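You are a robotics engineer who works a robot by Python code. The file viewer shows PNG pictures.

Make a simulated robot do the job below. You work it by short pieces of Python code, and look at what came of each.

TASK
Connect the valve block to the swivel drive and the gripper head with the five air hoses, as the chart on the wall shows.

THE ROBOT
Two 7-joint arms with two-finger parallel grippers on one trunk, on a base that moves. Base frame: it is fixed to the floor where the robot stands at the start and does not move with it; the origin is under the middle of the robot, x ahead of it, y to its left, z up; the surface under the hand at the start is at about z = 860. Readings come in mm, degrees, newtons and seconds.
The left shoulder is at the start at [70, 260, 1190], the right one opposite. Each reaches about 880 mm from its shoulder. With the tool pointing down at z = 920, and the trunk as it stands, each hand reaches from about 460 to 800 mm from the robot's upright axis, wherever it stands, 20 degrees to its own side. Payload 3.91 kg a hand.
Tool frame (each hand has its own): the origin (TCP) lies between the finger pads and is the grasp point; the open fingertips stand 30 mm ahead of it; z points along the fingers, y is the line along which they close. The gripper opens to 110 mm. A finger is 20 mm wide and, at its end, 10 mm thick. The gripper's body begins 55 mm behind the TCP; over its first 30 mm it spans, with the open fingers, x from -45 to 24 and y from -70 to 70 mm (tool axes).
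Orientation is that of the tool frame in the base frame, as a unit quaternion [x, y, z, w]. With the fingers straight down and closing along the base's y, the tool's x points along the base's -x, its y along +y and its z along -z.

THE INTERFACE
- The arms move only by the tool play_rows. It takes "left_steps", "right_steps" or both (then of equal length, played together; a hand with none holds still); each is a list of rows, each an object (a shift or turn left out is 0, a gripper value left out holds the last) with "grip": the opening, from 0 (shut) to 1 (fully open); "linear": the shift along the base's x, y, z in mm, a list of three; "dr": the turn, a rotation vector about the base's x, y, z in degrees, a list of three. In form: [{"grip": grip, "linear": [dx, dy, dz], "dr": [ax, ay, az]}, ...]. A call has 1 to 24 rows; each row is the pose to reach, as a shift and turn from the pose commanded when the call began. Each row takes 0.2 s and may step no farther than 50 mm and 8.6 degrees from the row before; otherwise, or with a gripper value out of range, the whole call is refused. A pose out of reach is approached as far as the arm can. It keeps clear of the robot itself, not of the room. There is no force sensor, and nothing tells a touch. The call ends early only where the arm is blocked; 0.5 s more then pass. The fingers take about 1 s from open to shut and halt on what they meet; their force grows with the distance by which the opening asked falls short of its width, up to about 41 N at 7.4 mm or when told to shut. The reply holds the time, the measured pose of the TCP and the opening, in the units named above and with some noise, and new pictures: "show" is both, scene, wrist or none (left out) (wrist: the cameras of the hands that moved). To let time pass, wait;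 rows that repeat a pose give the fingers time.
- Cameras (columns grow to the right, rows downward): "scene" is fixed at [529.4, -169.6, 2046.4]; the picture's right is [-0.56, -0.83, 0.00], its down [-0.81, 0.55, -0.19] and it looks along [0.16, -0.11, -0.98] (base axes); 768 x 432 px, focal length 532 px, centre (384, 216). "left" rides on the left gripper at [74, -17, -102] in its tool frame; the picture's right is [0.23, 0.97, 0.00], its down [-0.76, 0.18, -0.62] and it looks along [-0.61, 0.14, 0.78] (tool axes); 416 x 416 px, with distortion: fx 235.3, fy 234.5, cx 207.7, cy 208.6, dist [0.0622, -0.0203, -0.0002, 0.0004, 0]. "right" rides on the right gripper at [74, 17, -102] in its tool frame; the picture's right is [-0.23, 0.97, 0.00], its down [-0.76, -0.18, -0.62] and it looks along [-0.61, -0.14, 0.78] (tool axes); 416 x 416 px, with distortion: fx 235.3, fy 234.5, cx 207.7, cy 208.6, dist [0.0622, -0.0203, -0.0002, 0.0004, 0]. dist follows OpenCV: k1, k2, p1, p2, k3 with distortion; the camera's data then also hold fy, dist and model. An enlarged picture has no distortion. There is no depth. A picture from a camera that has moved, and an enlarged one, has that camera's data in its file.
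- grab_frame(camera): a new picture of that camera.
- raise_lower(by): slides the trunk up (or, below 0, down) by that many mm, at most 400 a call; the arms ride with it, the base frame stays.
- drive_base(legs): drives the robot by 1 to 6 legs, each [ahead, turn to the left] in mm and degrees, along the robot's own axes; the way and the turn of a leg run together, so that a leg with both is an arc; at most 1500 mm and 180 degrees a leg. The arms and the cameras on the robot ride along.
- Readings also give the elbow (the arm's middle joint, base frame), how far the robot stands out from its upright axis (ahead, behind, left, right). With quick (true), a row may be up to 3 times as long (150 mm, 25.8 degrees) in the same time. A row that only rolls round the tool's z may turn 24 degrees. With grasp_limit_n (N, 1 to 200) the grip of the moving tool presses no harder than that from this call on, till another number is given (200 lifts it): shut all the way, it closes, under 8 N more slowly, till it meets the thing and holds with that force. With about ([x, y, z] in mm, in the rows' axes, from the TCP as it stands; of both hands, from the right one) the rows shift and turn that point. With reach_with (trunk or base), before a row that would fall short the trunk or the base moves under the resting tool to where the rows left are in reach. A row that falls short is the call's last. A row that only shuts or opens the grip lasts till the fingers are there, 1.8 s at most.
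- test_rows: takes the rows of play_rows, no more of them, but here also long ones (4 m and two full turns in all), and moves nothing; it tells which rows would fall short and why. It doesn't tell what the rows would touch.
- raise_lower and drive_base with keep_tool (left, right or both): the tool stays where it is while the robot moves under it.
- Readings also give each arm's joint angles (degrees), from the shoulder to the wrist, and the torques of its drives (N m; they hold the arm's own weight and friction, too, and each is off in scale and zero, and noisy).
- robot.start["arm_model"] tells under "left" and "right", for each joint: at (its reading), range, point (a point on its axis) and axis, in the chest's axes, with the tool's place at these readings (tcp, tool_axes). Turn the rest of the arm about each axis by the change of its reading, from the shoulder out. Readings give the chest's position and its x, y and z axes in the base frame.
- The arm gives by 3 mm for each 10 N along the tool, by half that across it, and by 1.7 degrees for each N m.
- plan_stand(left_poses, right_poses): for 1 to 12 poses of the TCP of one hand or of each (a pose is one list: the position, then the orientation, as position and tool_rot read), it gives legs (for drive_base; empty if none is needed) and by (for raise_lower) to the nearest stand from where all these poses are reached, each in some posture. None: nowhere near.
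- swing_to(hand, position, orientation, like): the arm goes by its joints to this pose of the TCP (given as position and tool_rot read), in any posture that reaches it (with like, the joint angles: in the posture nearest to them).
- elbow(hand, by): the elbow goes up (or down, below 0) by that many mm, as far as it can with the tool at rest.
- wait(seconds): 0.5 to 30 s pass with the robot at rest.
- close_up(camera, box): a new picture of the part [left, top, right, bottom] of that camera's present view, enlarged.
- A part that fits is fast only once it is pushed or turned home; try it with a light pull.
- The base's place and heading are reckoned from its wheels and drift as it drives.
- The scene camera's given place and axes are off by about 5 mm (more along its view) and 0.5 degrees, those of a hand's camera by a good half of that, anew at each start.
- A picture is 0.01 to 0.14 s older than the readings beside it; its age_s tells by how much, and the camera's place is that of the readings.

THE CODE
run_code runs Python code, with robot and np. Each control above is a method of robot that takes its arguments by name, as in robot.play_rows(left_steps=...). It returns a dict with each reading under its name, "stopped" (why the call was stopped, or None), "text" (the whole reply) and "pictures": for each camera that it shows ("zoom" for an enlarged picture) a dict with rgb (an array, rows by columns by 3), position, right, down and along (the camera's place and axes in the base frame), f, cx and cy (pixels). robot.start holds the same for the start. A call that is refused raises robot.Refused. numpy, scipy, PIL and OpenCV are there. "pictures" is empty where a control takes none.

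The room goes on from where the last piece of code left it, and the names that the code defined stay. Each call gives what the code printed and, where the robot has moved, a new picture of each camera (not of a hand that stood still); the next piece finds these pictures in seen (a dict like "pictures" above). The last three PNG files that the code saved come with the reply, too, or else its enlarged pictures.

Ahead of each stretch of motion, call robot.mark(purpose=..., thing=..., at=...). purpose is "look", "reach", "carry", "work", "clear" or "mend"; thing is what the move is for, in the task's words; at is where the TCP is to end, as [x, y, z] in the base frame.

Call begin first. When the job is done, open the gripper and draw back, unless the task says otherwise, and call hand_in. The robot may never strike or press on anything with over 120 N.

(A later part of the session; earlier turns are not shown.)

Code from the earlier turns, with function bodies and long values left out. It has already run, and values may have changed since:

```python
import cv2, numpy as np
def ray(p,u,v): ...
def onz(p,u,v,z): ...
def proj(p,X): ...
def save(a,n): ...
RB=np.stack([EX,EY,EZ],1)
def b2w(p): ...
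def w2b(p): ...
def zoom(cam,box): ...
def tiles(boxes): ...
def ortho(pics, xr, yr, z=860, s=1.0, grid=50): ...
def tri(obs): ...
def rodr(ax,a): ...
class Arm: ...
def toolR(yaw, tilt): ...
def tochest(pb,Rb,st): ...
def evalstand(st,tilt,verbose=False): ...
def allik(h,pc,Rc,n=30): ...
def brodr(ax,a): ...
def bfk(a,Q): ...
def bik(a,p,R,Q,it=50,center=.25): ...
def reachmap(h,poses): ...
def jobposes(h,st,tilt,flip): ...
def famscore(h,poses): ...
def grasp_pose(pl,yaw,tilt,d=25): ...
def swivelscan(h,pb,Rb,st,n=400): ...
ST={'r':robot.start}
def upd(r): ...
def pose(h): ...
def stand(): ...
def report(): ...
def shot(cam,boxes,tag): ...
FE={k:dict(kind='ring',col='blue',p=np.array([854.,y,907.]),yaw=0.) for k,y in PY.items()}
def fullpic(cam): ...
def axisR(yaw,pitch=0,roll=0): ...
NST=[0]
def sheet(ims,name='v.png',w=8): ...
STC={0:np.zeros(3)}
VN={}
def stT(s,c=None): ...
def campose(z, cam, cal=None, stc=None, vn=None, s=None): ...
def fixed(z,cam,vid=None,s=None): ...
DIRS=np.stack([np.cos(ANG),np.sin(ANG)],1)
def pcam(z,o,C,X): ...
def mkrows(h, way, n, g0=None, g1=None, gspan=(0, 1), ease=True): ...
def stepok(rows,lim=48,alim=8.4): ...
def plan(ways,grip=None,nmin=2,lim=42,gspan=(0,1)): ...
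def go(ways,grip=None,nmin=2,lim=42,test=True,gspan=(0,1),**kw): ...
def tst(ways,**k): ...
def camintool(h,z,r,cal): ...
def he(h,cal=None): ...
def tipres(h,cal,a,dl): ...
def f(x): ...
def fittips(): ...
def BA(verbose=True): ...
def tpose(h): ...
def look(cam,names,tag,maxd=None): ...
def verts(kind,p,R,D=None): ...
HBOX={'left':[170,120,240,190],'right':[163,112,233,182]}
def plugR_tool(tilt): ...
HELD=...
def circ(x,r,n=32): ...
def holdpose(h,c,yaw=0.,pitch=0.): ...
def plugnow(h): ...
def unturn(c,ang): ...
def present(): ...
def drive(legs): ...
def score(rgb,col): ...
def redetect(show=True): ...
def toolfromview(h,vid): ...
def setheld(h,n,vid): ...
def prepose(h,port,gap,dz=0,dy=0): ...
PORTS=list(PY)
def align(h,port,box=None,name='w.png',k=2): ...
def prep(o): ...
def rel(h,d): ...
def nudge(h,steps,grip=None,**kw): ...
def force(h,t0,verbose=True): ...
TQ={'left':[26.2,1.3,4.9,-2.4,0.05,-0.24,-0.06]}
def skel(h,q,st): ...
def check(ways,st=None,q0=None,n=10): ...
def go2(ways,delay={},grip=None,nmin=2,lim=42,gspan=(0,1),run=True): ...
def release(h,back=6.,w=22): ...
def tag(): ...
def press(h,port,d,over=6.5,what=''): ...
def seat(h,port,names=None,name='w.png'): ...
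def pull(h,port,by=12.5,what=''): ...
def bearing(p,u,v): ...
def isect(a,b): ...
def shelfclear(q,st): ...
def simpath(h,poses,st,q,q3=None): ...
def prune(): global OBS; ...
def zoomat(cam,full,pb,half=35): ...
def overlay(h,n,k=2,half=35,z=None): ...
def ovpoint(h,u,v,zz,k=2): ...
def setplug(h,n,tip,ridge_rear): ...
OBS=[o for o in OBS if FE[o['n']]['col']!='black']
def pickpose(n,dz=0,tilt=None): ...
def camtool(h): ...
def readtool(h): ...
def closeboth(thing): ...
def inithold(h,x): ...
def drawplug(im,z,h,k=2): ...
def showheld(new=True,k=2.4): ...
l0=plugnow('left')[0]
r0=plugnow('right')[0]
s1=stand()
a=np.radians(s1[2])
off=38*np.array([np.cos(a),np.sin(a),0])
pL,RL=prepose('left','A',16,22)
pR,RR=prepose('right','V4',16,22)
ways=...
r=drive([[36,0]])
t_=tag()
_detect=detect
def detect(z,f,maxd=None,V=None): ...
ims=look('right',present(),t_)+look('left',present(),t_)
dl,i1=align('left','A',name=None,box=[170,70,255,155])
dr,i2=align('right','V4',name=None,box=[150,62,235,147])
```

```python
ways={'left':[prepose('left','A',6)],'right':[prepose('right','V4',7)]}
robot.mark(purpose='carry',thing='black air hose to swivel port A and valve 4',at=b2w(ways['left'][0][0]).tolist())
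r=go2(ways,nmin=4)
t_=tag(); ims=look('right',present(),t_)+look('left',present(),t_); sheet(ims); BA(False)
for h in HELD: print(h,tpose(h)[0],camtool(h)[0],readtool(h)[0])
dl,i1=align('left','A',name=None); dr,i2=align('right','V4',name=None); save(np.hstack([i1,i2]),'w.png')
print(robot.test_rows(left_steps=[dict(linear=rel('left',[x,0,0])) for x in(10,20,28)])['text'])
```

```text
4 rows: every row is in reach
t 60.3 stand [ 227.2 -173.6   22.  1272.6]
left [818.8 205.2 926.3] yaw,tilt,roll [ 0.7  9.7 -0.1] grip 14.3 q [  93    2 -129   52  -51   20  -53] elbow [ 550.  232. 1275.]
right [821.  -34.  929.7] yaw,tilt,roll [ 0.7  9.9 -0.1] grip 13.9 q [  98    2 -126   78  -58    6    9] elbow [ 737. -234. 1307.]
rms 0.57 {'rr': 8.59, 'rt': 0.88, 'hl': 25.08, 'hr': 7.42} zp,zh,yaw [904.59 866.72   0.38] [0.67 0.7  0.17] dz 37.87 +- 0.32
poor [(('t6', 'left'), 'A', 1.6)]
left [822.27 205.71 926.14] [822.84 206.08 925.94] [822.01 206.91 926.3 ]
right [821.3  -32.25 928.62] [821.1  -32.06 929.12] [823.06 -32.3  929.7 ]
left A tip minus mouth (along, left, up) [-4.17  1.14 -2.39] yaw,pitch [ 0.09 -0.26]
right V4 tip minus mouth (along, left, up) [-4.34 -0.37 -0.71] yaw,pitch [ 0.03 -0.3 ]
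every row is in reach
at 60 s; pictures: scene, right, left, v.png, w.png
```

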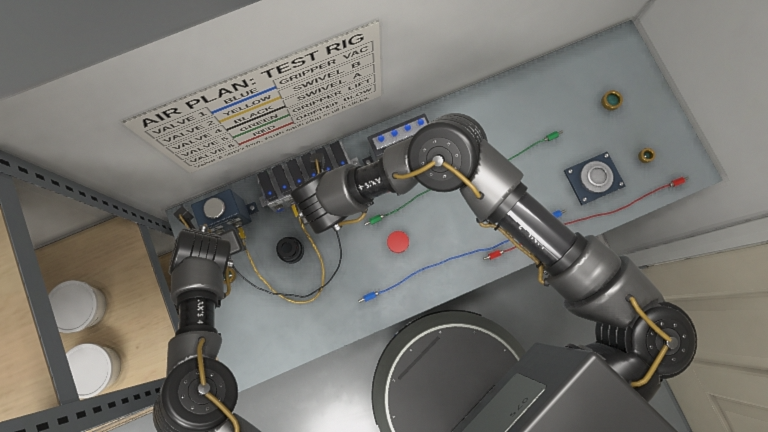

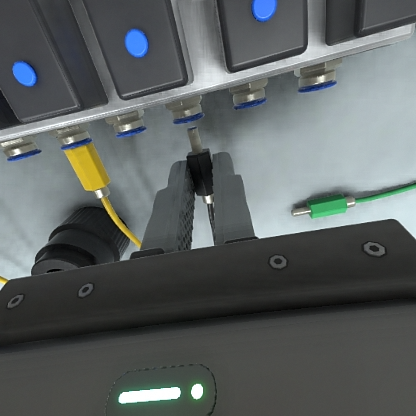

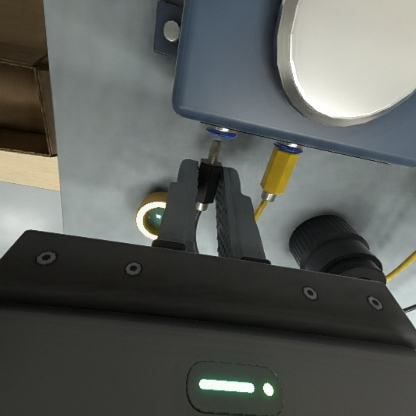

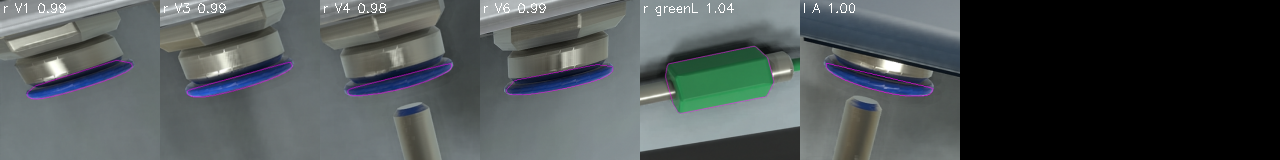

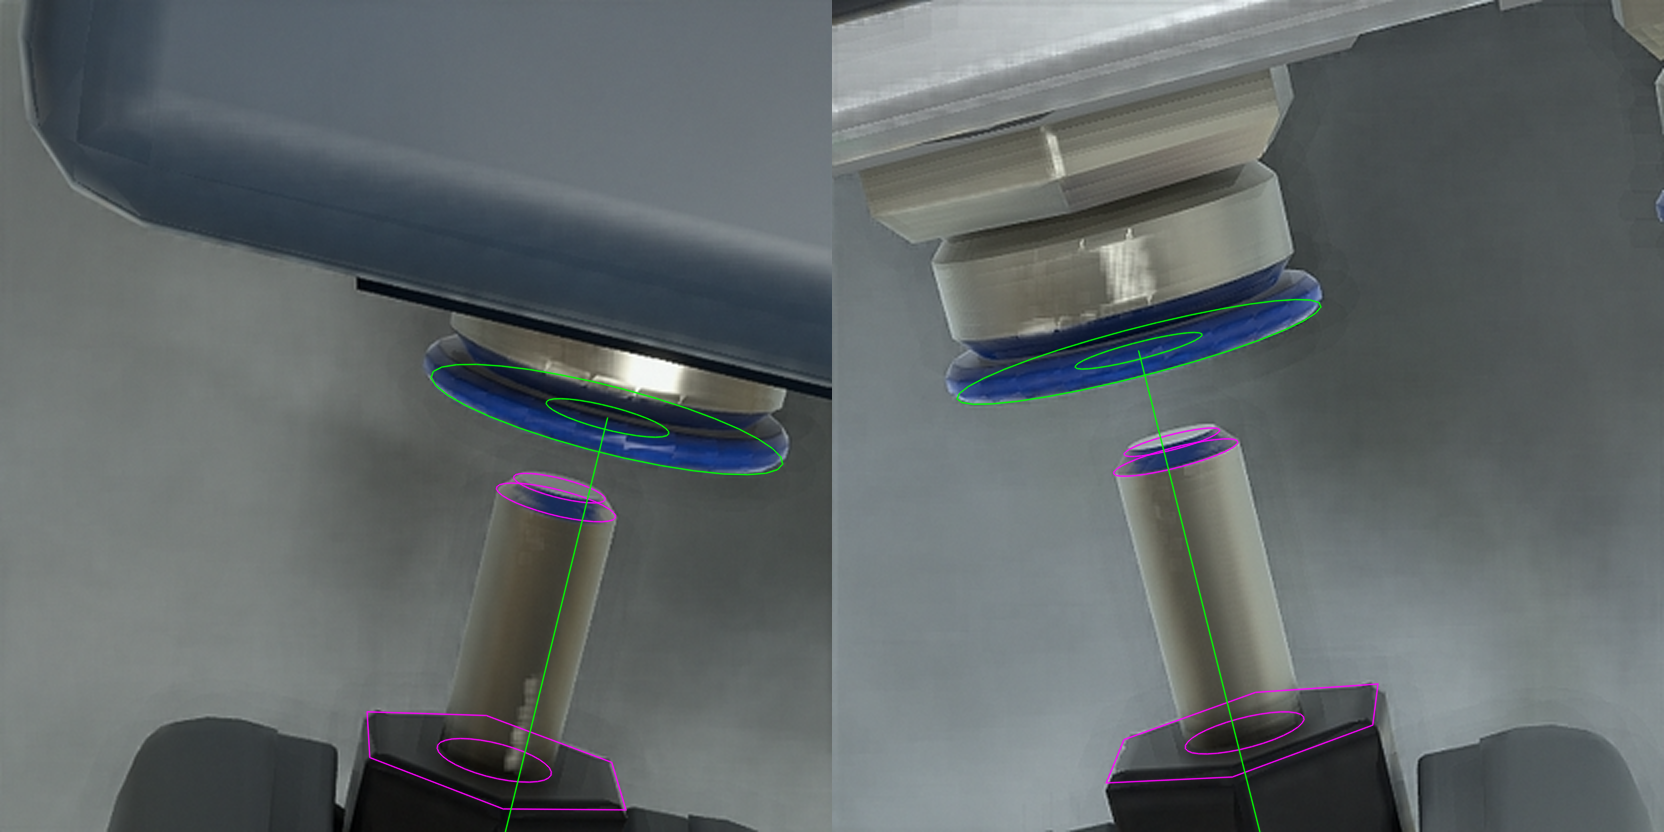

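```python
def nudge2(steps,grip=None):
    R_={h+'_steps':[dict(linear=rel(h,d)) for d in s_] for h,s_ in steps.items()}
    if grip is not None:
        for rows in R_.values():
            for r_,g in zip(rows,grip):
                if g is not None: r_['grip']=g/110
    p0={h:pose(h)[0] for h in steps}; r=upd(robot.play_rows(**R_))
    if 'short' in r['text']: print(r['text'])
    for h in steps: print(h,'asked',np.round(steps[h][-1],2),'moved',(pose(h)[0]-p0[h]).round(2),'grip',r[h+'_gripper_width'])
    return r
def press2(job,over=9,what=''):
    steps={}
    for h,(port,d) in job.items():
        TQ[h]=ST['r'][h+'_joint torques']; R=axisR(FE[port]['yaw']); g=-d[0]
        xs=[g*0.35,g-1,g+2.5,g+7,g+12,g+13.8+over*.55,g+13.8+over]
        steps[h]=[R@np.array([x,-d[1],-d[2]]) for x in xs]
    h=list(job)[0]; robot.mark(purpose='work',thing=what,at=b2w(prepose(h,job[h][0],-14)[0]).tolist())
    nudge2(steps)
    for h in job: force(h,TQ[h])
def seat2(job):
    t_=tag()
    for h,port in job.items(): look(h,[n for n in present() if n!=port],t_)
    BA(False); ims=[]
    for h,port in job.items():
        b=HBOX[h]; ims.append(align(h,port,box=[b[0],b[1]+10,b[2],b[3]+10],name=None)[1])
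    save(np.hstack(ims),'w.png')
press2({'left':('A',dl),'right':('V4',dr)},what='black air hose into swivel port A and valve 4'); seat2({'left':'A','right':'V4'}); report()
```

```text
left asked [26.98 -0.96  2.39] moved [18.83 -1.85  2.5 ] grip 14.3
right asked [27.13  0.55  0.71] moved [16.08  2.19  1.8 ] grip 13.9
hand pushes with (bx,by,z) N [14.6 -0.5  2.3] res [-0.3  -0.77 -1.62 -0.79  0.07  0.17 -0.05]
hand pushes with (bx,by,z) N [13.6  5.1  0. ] res [ 0.48 -0.06 -0.54  0.02  0.06  0.04 -0.05]
rms 0.59 {'rr': 8.58, 'rt': 0.86, 'hl': 25.11, 'hr': 7.41} zp,zh,yaw [904.66 866.69   0.34] [0.67 0.7  0.17] dz 37.97 +- 0.32
poor [(('t6', 'left'), 'A', 1.6), (('t8', 'right'), 'greenL', 5.1)]
left A tip minus mouth (along, left, up) [14.25  0.3  -0.26] yaw,pitch [ 0.18 -1.13]
right V4 tip minus mouth (along, left, up) [13.66  0.07 -0.03] yaw,pitch [-0.1  -1.36]
t 62.1 stand [ 226.5 -170.9   22.  1271.3]
left [837.6 203.4 928.8] yaw,tilt,roll [0.8 8.9 0. ] grip 14.3 q [  90   -5 -132   36  -54   29  -58] elbow [ 561.  185. 1250.]
right [837.1 -31.8 931.5] yaw,tilt,roll [ 0.6  9.  -0.3] grip 13.9 q [  98    2 -128   71  -57   10    4] elbow [ 733. -229. 1300.]
at 62 s; pictures: scene, right, left, w.png
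```

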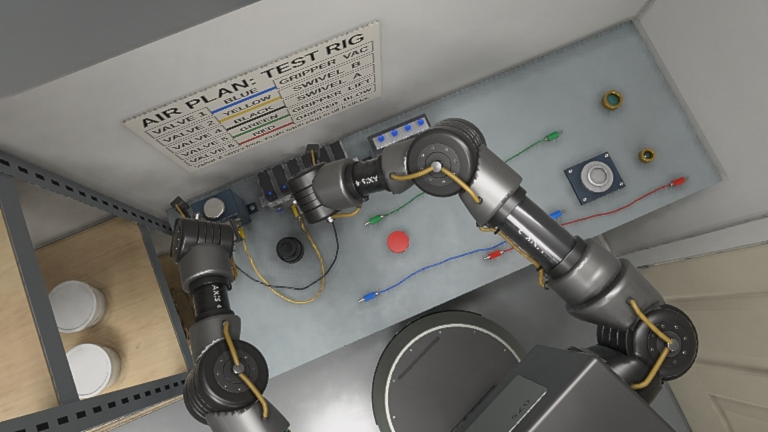

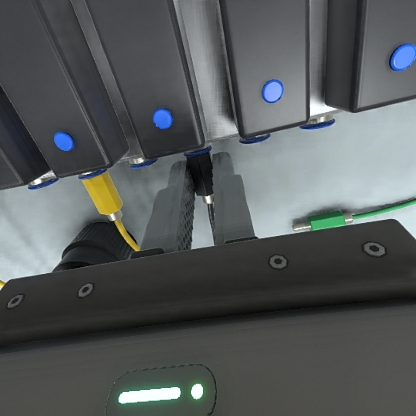

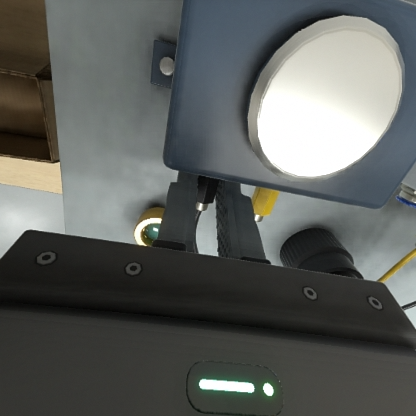

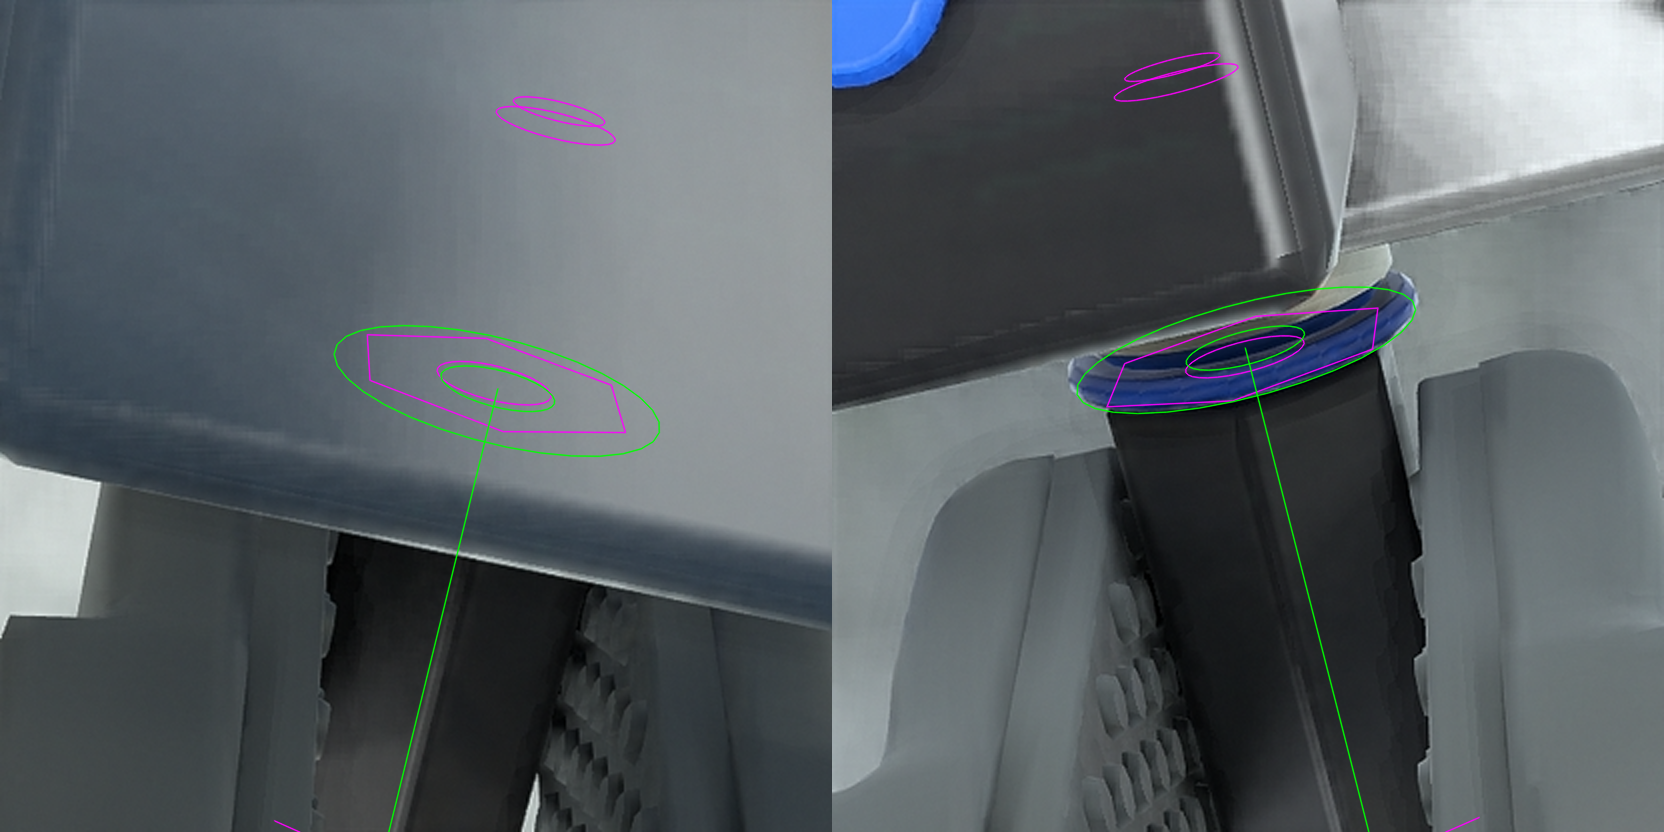

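```python
OBS=[o for o in OBS if not(o['vid']==('t8','right') and o['n']=='greenL')]
def pull2(job,by=17,what=''):
    h=list(job)[0]; robot.mark(purpose='work',thing='light pull on the '+what,at=ST['r'][h+'_position'])
    nudge2({h:[[-by*.4,0,0],[-by*.75,0,0],[-by,0,0]] for h in job})
    for h in job: force(h,TQ[h])
    seat2(job)
pull2({'left':'A','right':'V4'},what='black plugs'); report()
```

```text
left asked [-17   0   0] moved [-1.9   0.84  1.2 ] grip 14.3
right asked [-17   0   0] moved [-0.33  0.65 -2.1 ] grip 13.9
hand pushes with (bx,by,z) N [-10.2  -2.9  -0.6] res [ 0.03 -0.38 -0.73 -0.41  0.04  0.09 -0.08]
hand pushes with (bx,by,z) N [-9.8  3.4 -3.9] res [ 0.15 -0.22 -0.06  0.31 -0.01 -0.06  0.04]
rms 0.63 {'rr': 8.58, 'rt': 0.85, 'hl': 25.13, 'hr': 7.39} zp,zh,yaw [904.66 866.7    0.34] [0.67 0.7  0.17] dz 37.96 +- 0.32
poor [(('t6', 'left'), 'A', 1.6), (('t9', 'right'), 'greenL', 7.8)]
left A tip minus mouth (along, left, up) [12.95  1.02  1.64] yaw,pitch [0.06 0.24]
right V4 tip minus mouth (along, left, up) [13.21  0.    0.12] yaw,pitch [-0.44 -0.17]
t 63.1 stand [ 226.6 -169.3   21.7 1271.3]
left [835.7 204.2 930. ] yaw,tilt,roll [ 0.7 10.2  0.1] grip 14.3 q [  92    0 -127   46  -54   21  -56] elbow [ 553.  217. 1267.]
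right [836.7 -31.2 929.4] yaw,tilt,roll [ 0.2 10.6 -0. ] grip 13.9 q [  98    2 -127   75  -58    6    7] elbow [ 737. -233. 1308.]
at 63 s; pictures: scene, w.png
```

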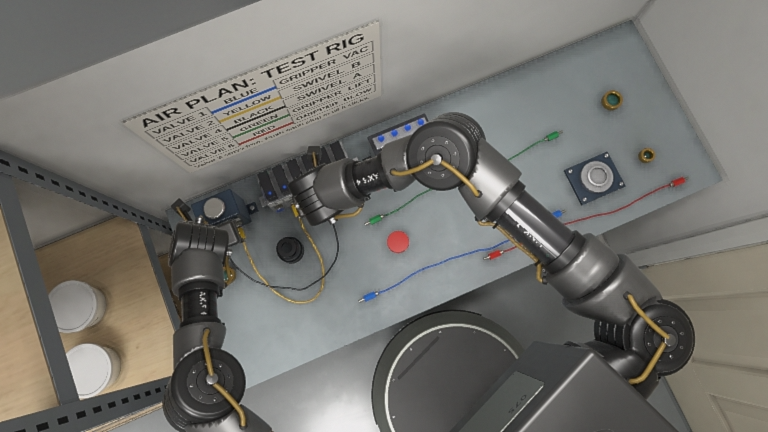

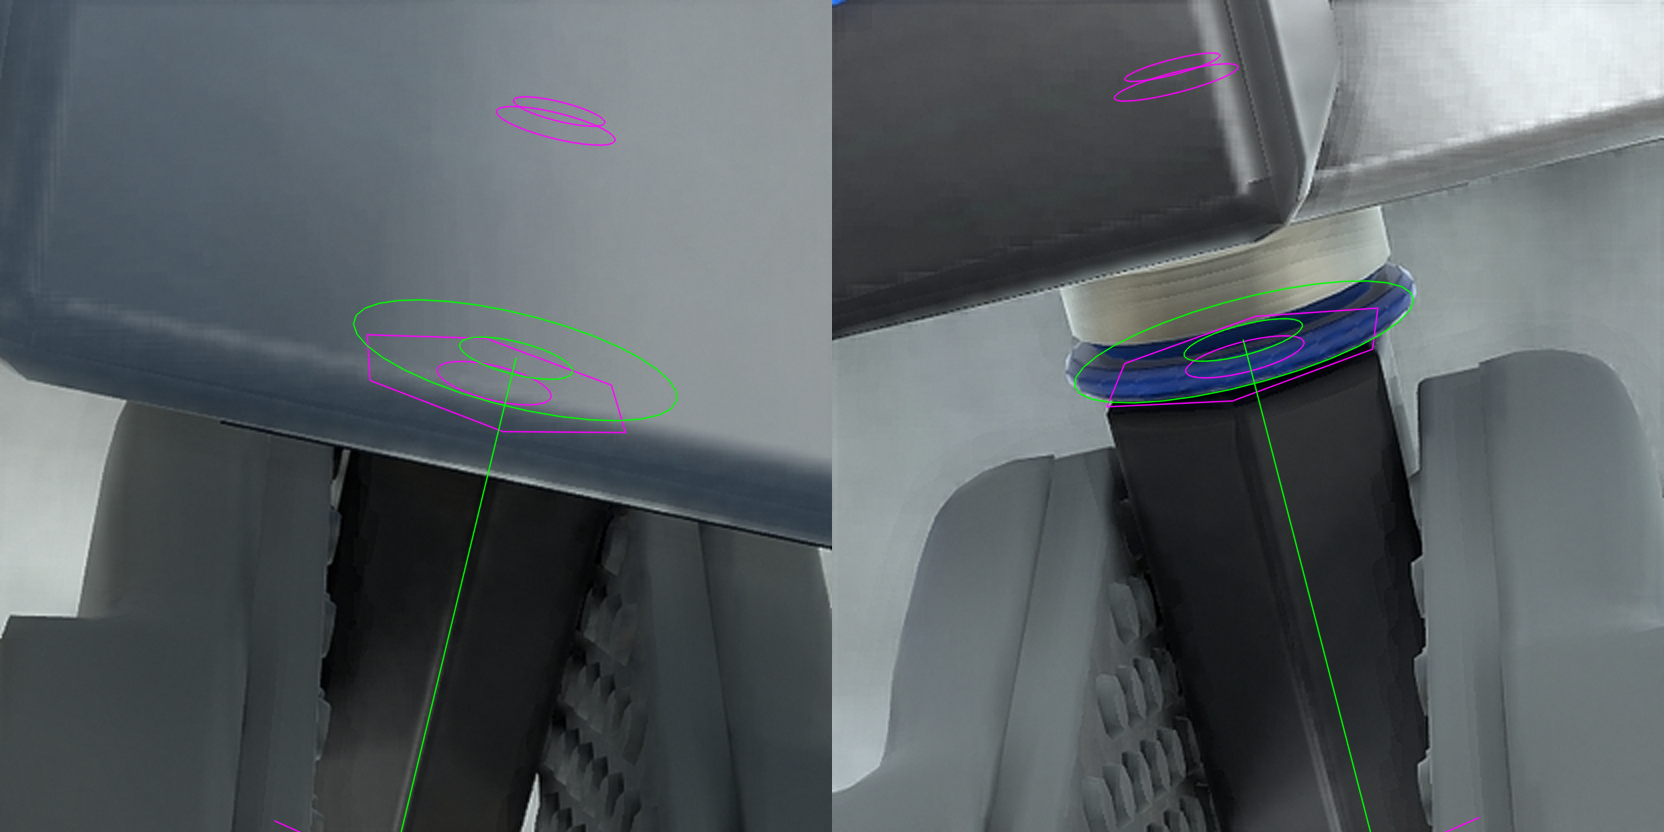

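```python
OBS=[o for o in OBS if not(o['vid']==('t9','right') and o['n']=='greenL')]
def seat2(job):
    t_=tag()
    for h,port in job.items(): look(h,[n for n in present() if n!=port and n in PORTS],t_)
    BA(False); ims=[]
    for h,port in job.items():
        b=HBOX[h]; ims.append(align(h,port,box=[b[0],b[1]+10,b[2],b[3]+10],name=None)[1])
    save(np.hstack(ims),'w.png')
nudge2({h:[[-4,0,0]] for h in('left','right')})
for h in('left','right'): force(h,TQ[h])
seat2({'left':'A','right':'V4'})
```

```text
left asked [-4  0  0] moved [-11.71  -1.63  -0.7 ] grip 14.3
right asked [-4  0  0] moved [-11.37  -0.74   0.1 ] grip 13.9
hand pushes with (bx,by,z) N [ 0.5 -1.   0.1] res [ 0.28  0.26 -0.48  0.07  0.07  0.05 -0.07]
hand pushes with (bx,by,z) N [ 0.2  3.8 -1.2] res [ 0.24  0.27 -0.02  0.53  0.02 -0.08  0.02]
rms 0.58 {'rr': 8.57, 'rt': 0.85, 'hl': 25.08, 'hr': 7.42} zp,zh,yaw [904.65 866.79   0.35] [0.66 0.7  0.17] dz 37.86 +- 0.32
poor [(('t6', 'left'), 'A', 1.6)]
left A tip minus mouth (along, left, up) [ 0.95 -0.58  0.61] yaw,pitch [ 0.09 -0.33]
right V4 tip minus mouth (along, left, up) [1.58 0.42 0.15] yaw,pitch [-0.29 -0.17]
at 64 s; pictures: scene, right, left, w.png
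```

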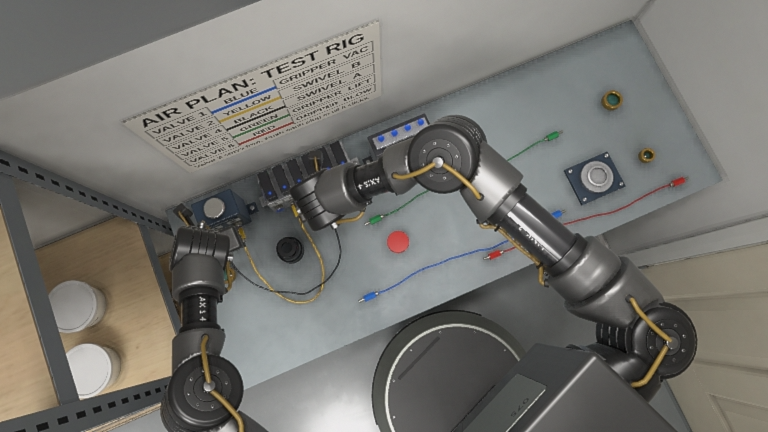

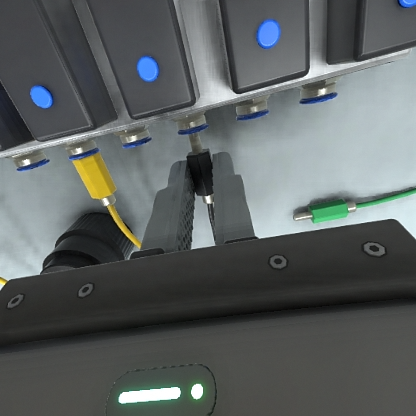

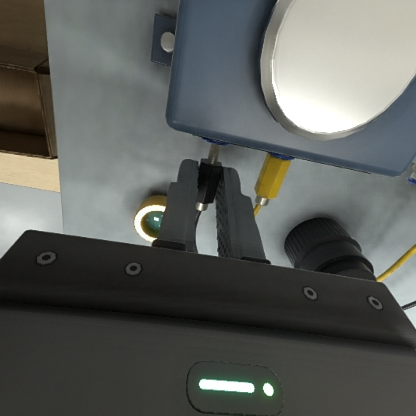

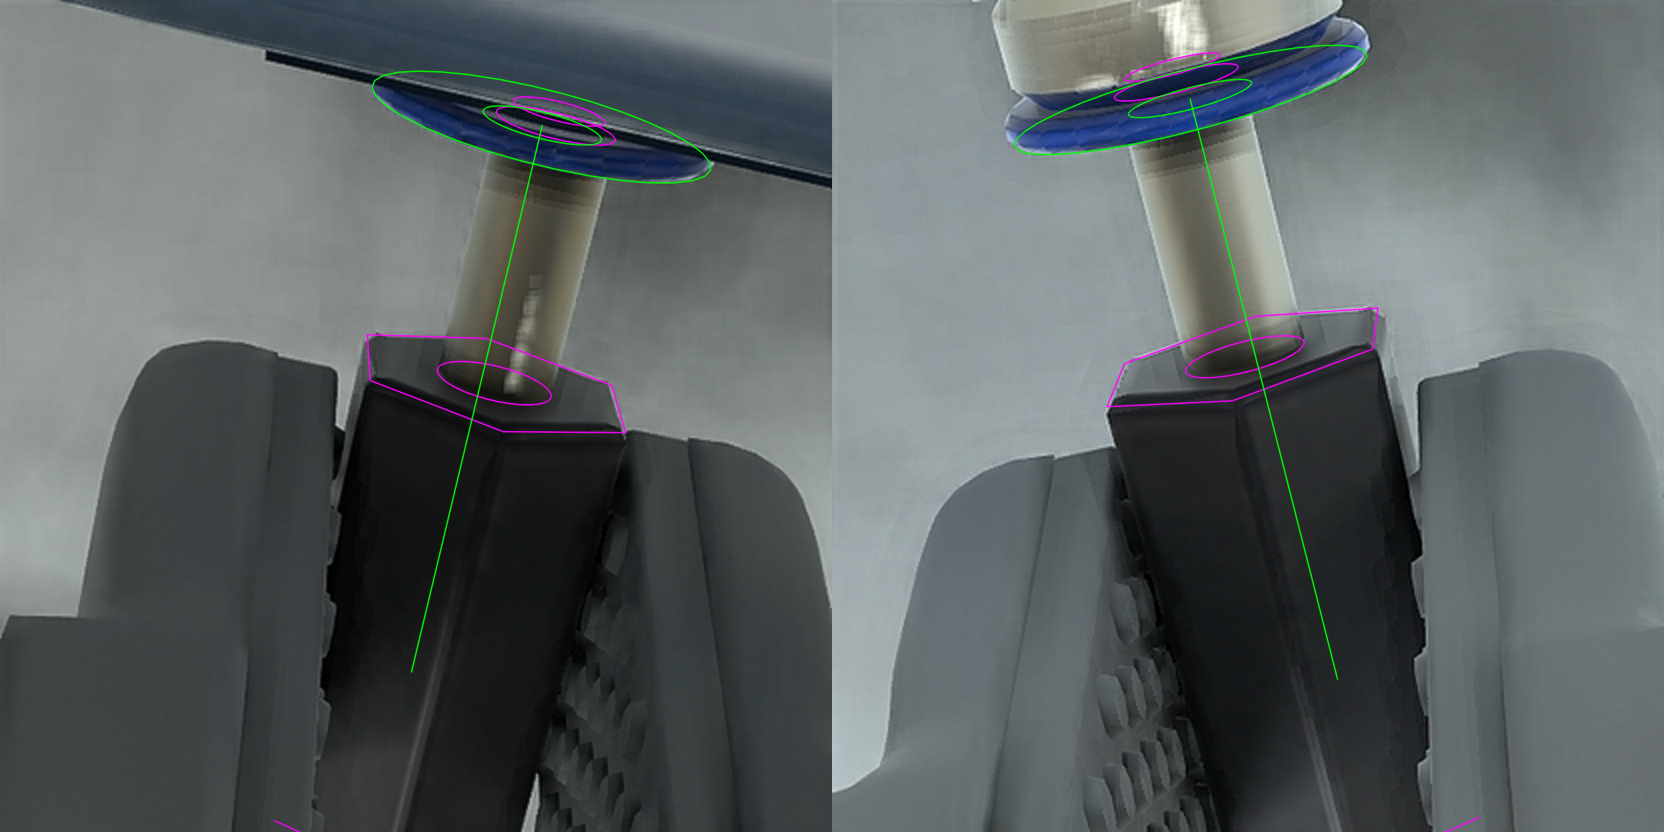

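```python
robot.mark(purpose='mend',thing='black plugs pulled free: draw clear',at=b2w(prepose('left','A',4)[0]).tolist())
nudge2({'left':[[-3,0,0],[-5.5,0.4,-0.4]],'right':[[-3,0,0],[-6,-0.3,0]]})
t_=tag(); look('right',[n for n in present() if n in PORTS],t_); look('left',[n for n in present() if n in PORTS],t_); BA(False)
dl,i1=align('left','A',name=None); dr,i2=align('right','V4',name=None); save(np.hstack([i1,i2]),'w.png')
for h in('left','right'): force(h,TQ[h])
```

```text
left asked [-5.5  0.4 -0.4] moved [-3.33  1.37 -2.6 ] grip 14.3
right asked [-6.  -0.3  0. ] moved [-5.    0.53  0.3 ] grip 13.9
rms 0.59 {'rr': 8.56, 'rt': 0.84, 'hl': 25.07, 'hr': 7.42} zp,zh,yaw [904.68 866.84   0.31] [0.67 0.7  0.17] dz 37.84 +- 0.32
poor [(('t6', 'left'), 'A', 1.6)]
left A tip minus mouth (along, left, up) [-3.18 -0.1   0.05] yaw,pitch [ 0.09 -0.28]
right V4 tip minus mouth (along, left, up) [-4.11  1.06 -0.39] yaw,pitch [ 0.04 -0.3 ]
hand pushes with (bx,by,z) N [-0.5 -0.5  0.6] res [ 0.14 -0.41 -0.34 -0.1  -0.01  0.01 -0.04]
hand pushes with (bx,by,z) N [ 0.1  0.1 -1. ] res [ 0.06  0.9   0.18  0.42  0.05 -0.04  0.05]
at 65 s; pictures: scene, right, left, w.png
```

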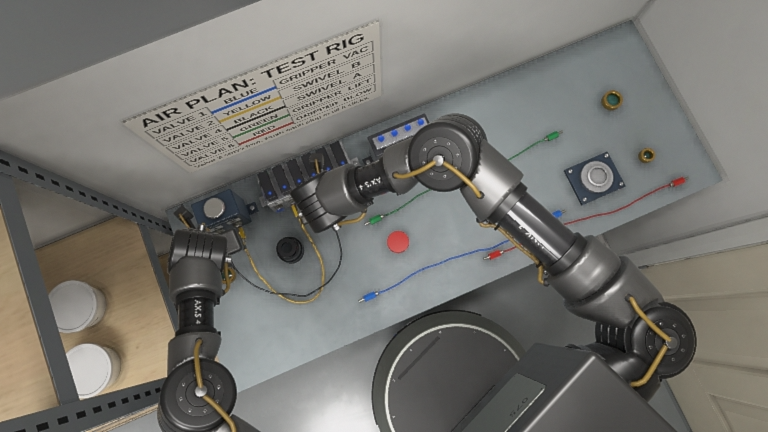

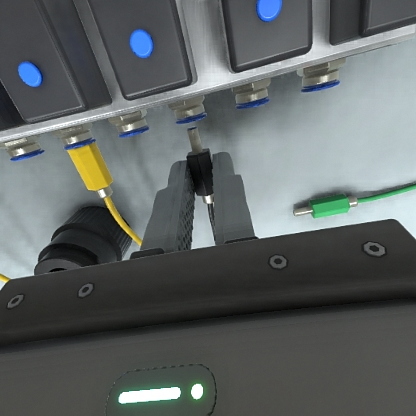

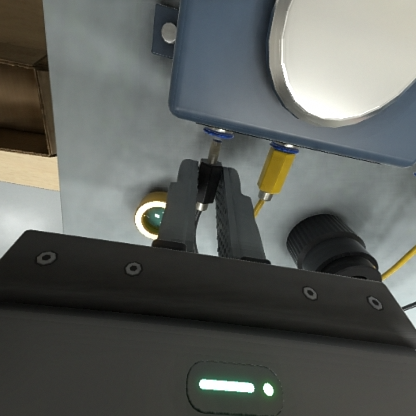

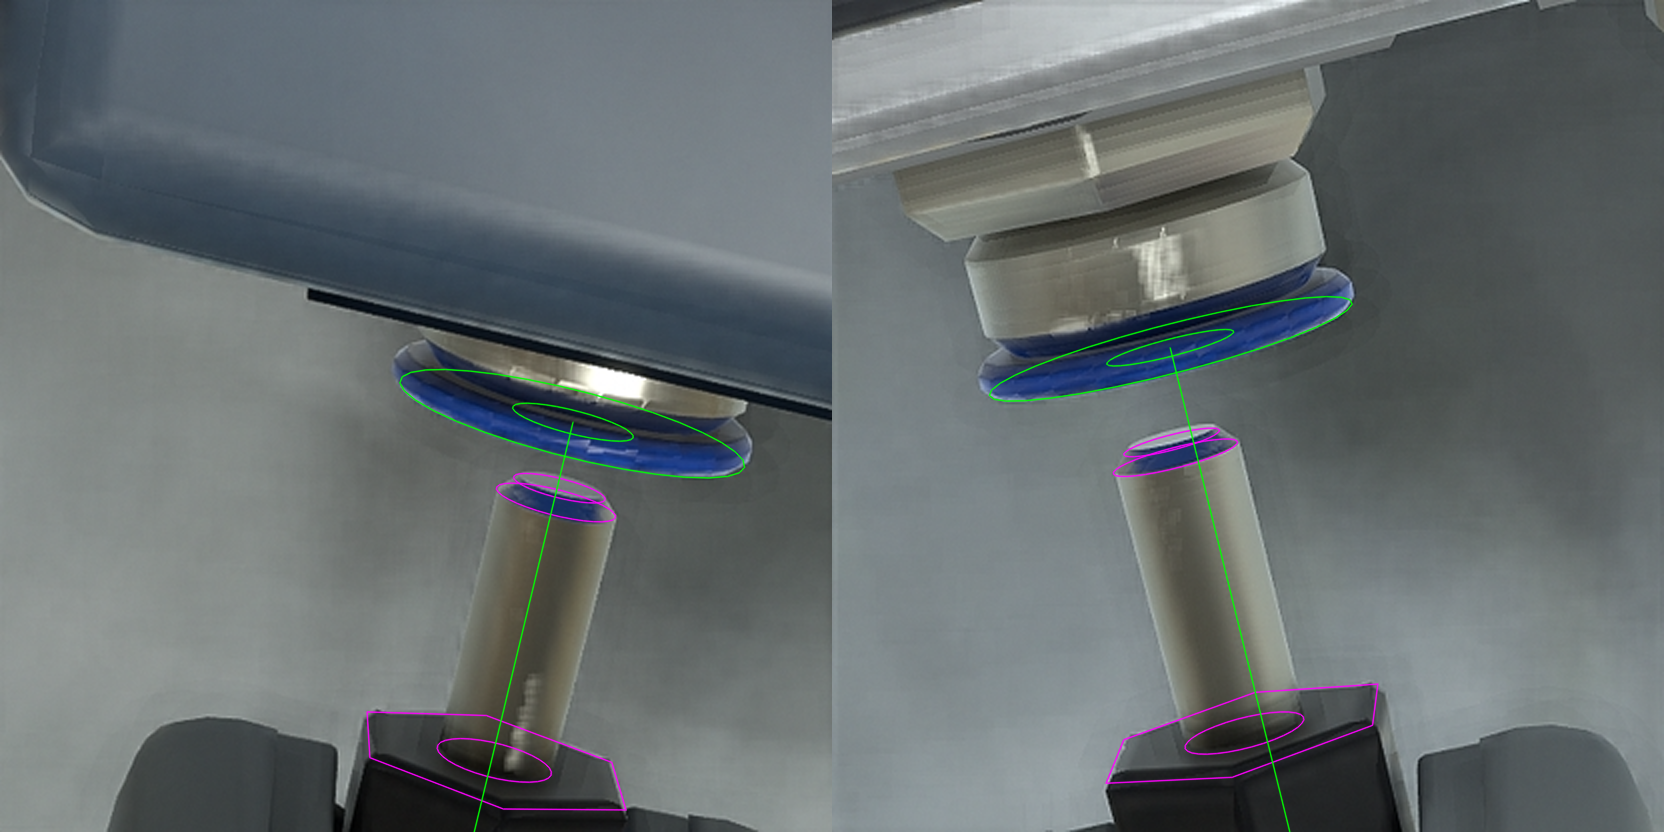

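```python
TQ['right']=ST['r']['right_joint torques']; TQ['left']=ST['r']['left_joint torques']
robot.mark(purpose='mend',thing='press the black plug home again in valve 4',at=b2w(prepose('right','V4',-14)[0]).tolist())
def depth(h,port):
    t_=tag(); look(h,[n for n in present() if n in PORTS and n!=port and abs(FE[n]['p'][1]-FE[port]['p'][1])<110],t_)
    import io,contextlib
    with contextlib.redirect_stdout(io.StringIO()): BA(False)
    c,R=plugnow(h); f=FE[port]; return axisR(f['yaw']).T@(c+R[:,0]*26.5-f['p'])
LOG=[]; cur=dr[0]; first=True
for dep in (7,11,14,17,21,27):
    st_=[[2,-dr[1],-dr[2]],[6,-dr[1],-dr[2]],[dep-cur,-dr[1],-dr[2]]] if first else [[dep-cur,0,0]]
    upd(robot.play_rows(right_steps=[dict(linear=rel('right',x)) for x in st_])); cur=dep; first=False
    F=force('right',TQ['right'],False); d=depth('right','V4'); LOG.append((dep,d,F)); print(dep,'depth',d,'F',F.round(1))
b=HBOX['right']; d,im=align('right','V4',box=[b[0],b[1]+10,b[2],b[3]+10])
```

```text
7 depth [4.61 0.1  0.17] F [ 5.3  1.  -2. ]
11 depth [7.6  0.03 0.18] F [ 6.4 -0.2 -0.8]
14 depth [8.53 0.06 0.18] F [ 9.3  1.  -1.1]
17 depth [9.39 0.06 0.18] F [12.3  1.1 -1.3]
21 depth [13.75  0.09  0.05] F [14.8  1.6 -0.1]
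27 depth [13.86  0.15 -0.27] F [24.   2.7 -0.9]
right V4 tip minus mouth (along, left, up) [13.86  0.15 -0.27] yaw,pitch [ 0.27 -1.5 ]
at 68 s; pictures: scene, right, left, w.png
```

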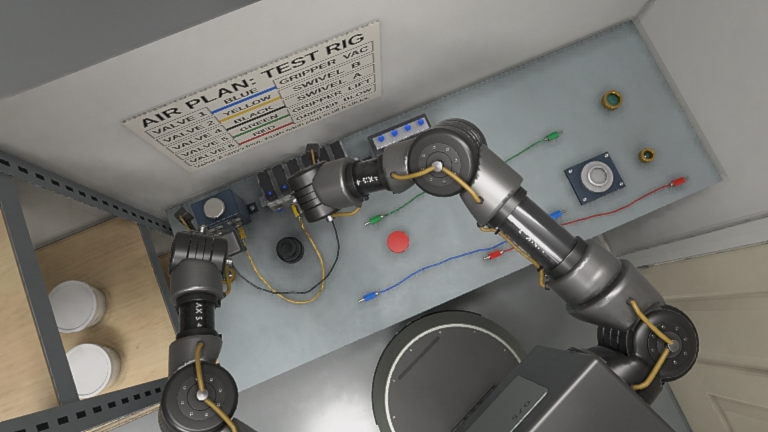

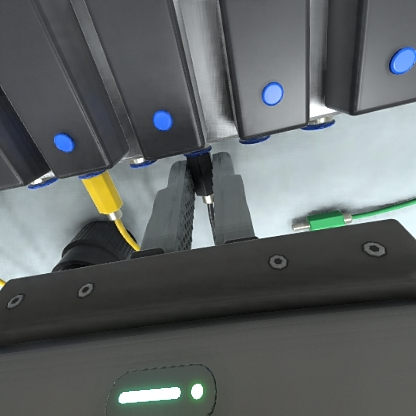

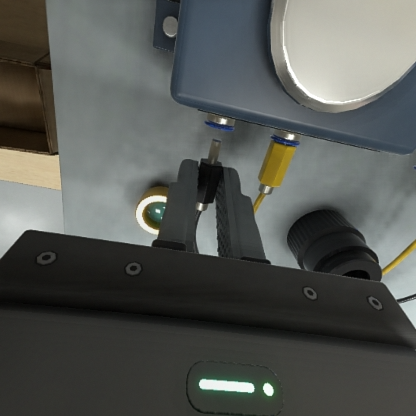

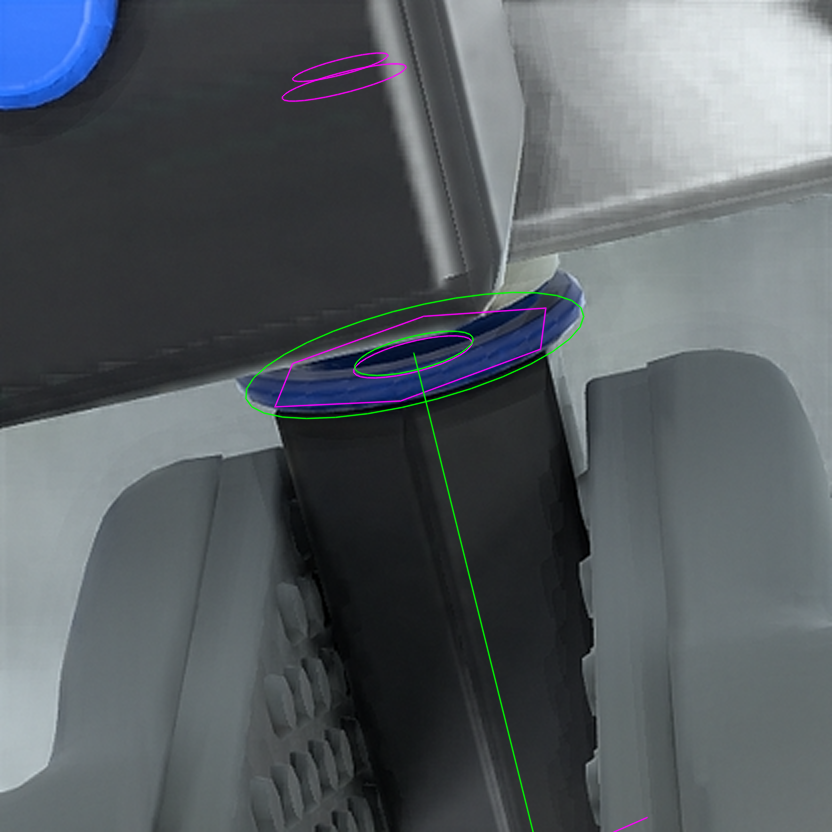

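```python
F=pull('right','V4',by=17.2,what='black plug'); print(depth('right','V4'))
t_=tag(); look('left',['A'],t_); BA(False); dl,i1=align('left','A')
```

```text
asked [-17.2   0.    0. ] moved [-0.71 -0.04 -0.7 ] grip 13.9 torques [21.03, 1.46, 4.48, -1.59, -0.43, 0.84, 0.26]
hand pushes with (bx,by,z) N [-3.4 -1.3  0.2] res [ 0.04 -0.61 -0.22 -0.28 -0.02  0.03  0.05]
[13.7   0.02  0.2 ]
rms 0.65 {'rr': 8.55, 'rt': 0.78, 'hl': 25.07, 'hr': 7.42} zp,zh,yaw [904.68 866.82   0.28] [0.66 0.69 0.17] dz 37.87 +- 0.32
poor [(('t6', 'left'), 'A', 1.6), (('t17', 'right'), 'V1', 1.5), (('t19', 'left'), 'A', 2.9)]
left A tip minus mouth (along, left, up) [-1.72  0.03 -2.17] yaw,pitch [ 0.07 -0.34]
at 69 s; pictures: scene, left, w.png
```

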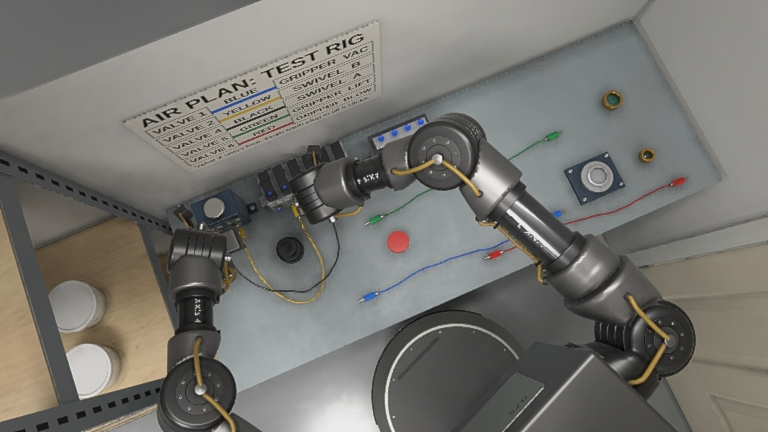

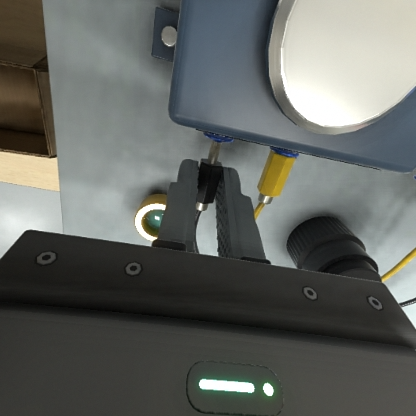

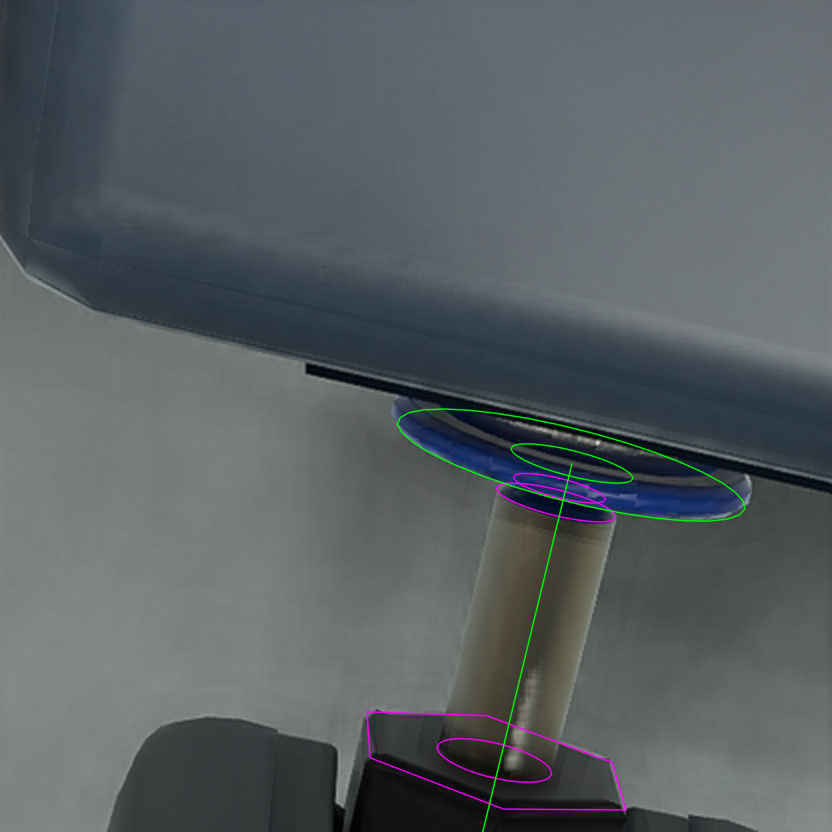

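```python
OBS=[o for o in OBS if o['vid'][0] not in('t13','t14','t15','t16','t17','t18','t19','t8','t9')]
robot.mark(purpose='clear',thing='black plug in valve 4',at=ST['r']['right_position'])
r=release('right',2.5,24); FE['V4']['gone']=True
t_=tag(); ims=look('left',['A'],t_)+look('right',[n for n in present() if n in PORTS],t_); BA(False); dl,i1=align('left','A'); sheet(ims)
print(tpose('left')[0],camtool('left')[0],readtool('left')[0],'want',prepose('left','A',3)[0])
```

```text
asked [2.5 0.  0. ] moved [-2.57 -0.92 -1.5 ] grip 24.1 torques [22.52, 1.73, 4.54, -2.89, -0.16, 0.03, 0.18]
rms 0.59 {'rr': 8.56, 'rt': 0.84, 'hl': 25.07, 'hr': 7.42} zp,zh,yaw [904.61 866.79   0.31] [0.66 0.7  0.17] dz 37.82 +- 0.32
poor [(('t6', 'left'), 'A', 1.6)]
left A tip minus mouth (along, left, up) [-3.32 -0.29 -1.04] yaw,pitch [ 0.14 -0.23]
[823.15 204.05 927.55] [823.75 203.45 927.38] [824.18 206.21 928.  ] want [823.37 204.4  928.46]
at 70 s; pictures: scene, right, w.png, v.png
```

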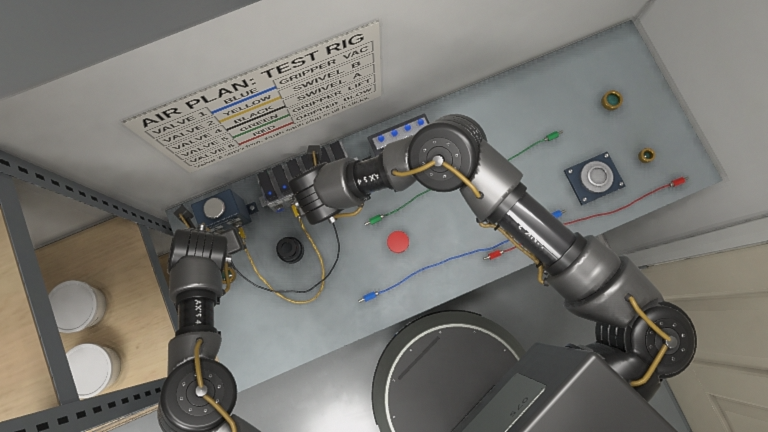

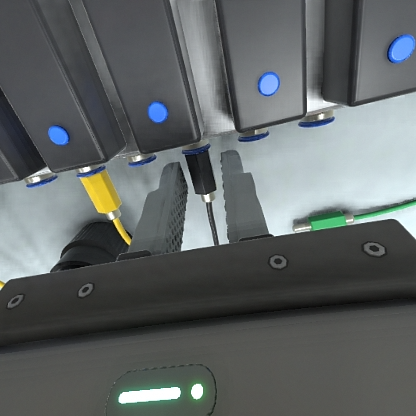

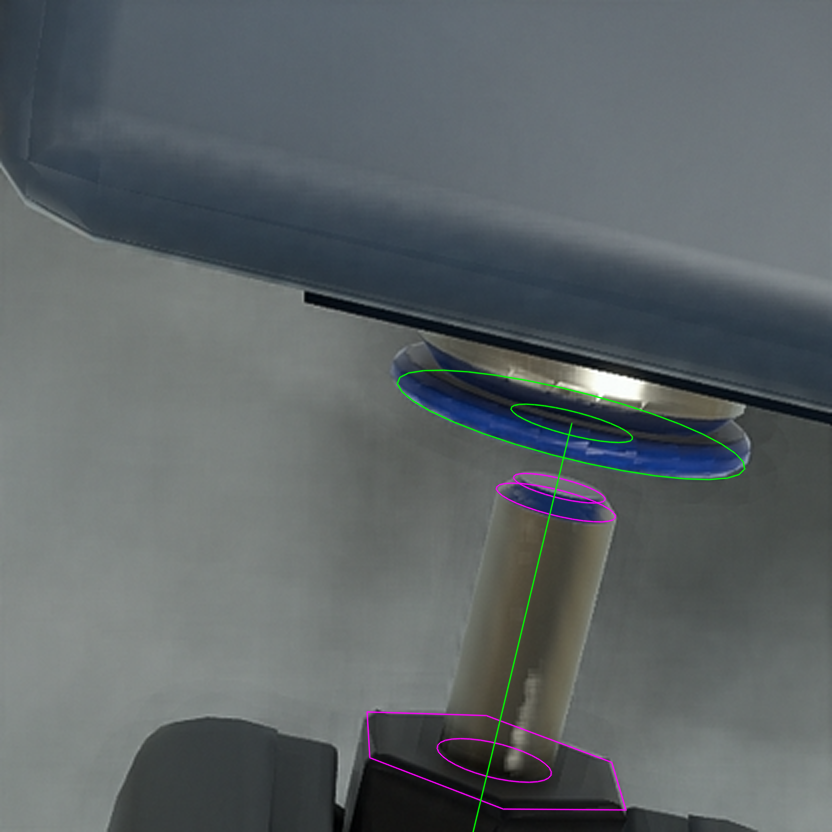

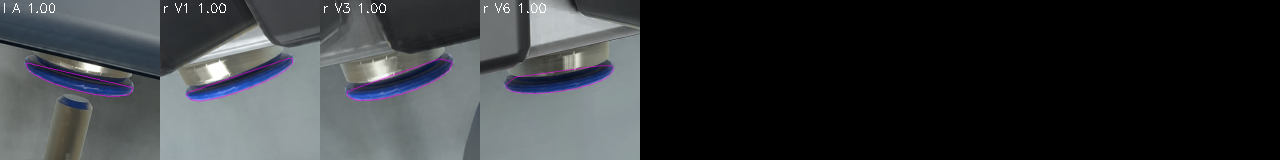

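```python
robot.mark(purpose='mend',thing='press the black plug home again in swivel port A',at=b2w(prepose('left','A',-14)[0]).tolist())
TQ['left']=ST['r']['left_joint torques']; g=3.3
nudge('left',[[x,0.2,0.5] for x in (2,g+2.5,g+7,g+12,g+18,g+21.8)]); force('left',TQ['left'])
print(camtool('left')[0],readtool('left')[0],'seated at',prepose('left','A',-13.8)[0]); report()
```

```text
asked [25.1  0.2  0.5] moved [17.14 -0.04  1.9 ] grip 14.3 torques [31.35, -1.41, 4.02, -6.7, 3.47, -1.77, -0.04]
hand pushes with (bx,by,z) N [15.2  1.4 -0.5] res [-0.27 -1.13 -1.54 -0.83  0.03  0.14  0.04]
[839.76 205.47 929.38] [841.32 206.09 929.9 ] seated at [840.17 204.49 928.46]
t 71.3 stand [ 224.6 -173.4   22.3 1271.1]
left [838.3 204.6 929.9] yaw,tilt,roll [ 0.7  8.8 -0.1] grip 14.3 q [  90   -4 -128   35  -56   27  -61] elbow [ 563.  189. 1252.]
right [834.8 -32.6 931.6] yaw,tilt,roll [0.6 9.9 0. ] grip 24.1 q [  98    2 -126   74  -58    7    5] elbow [ 734. -235. 1305.]
at 71 s; pictures: scene, left
```

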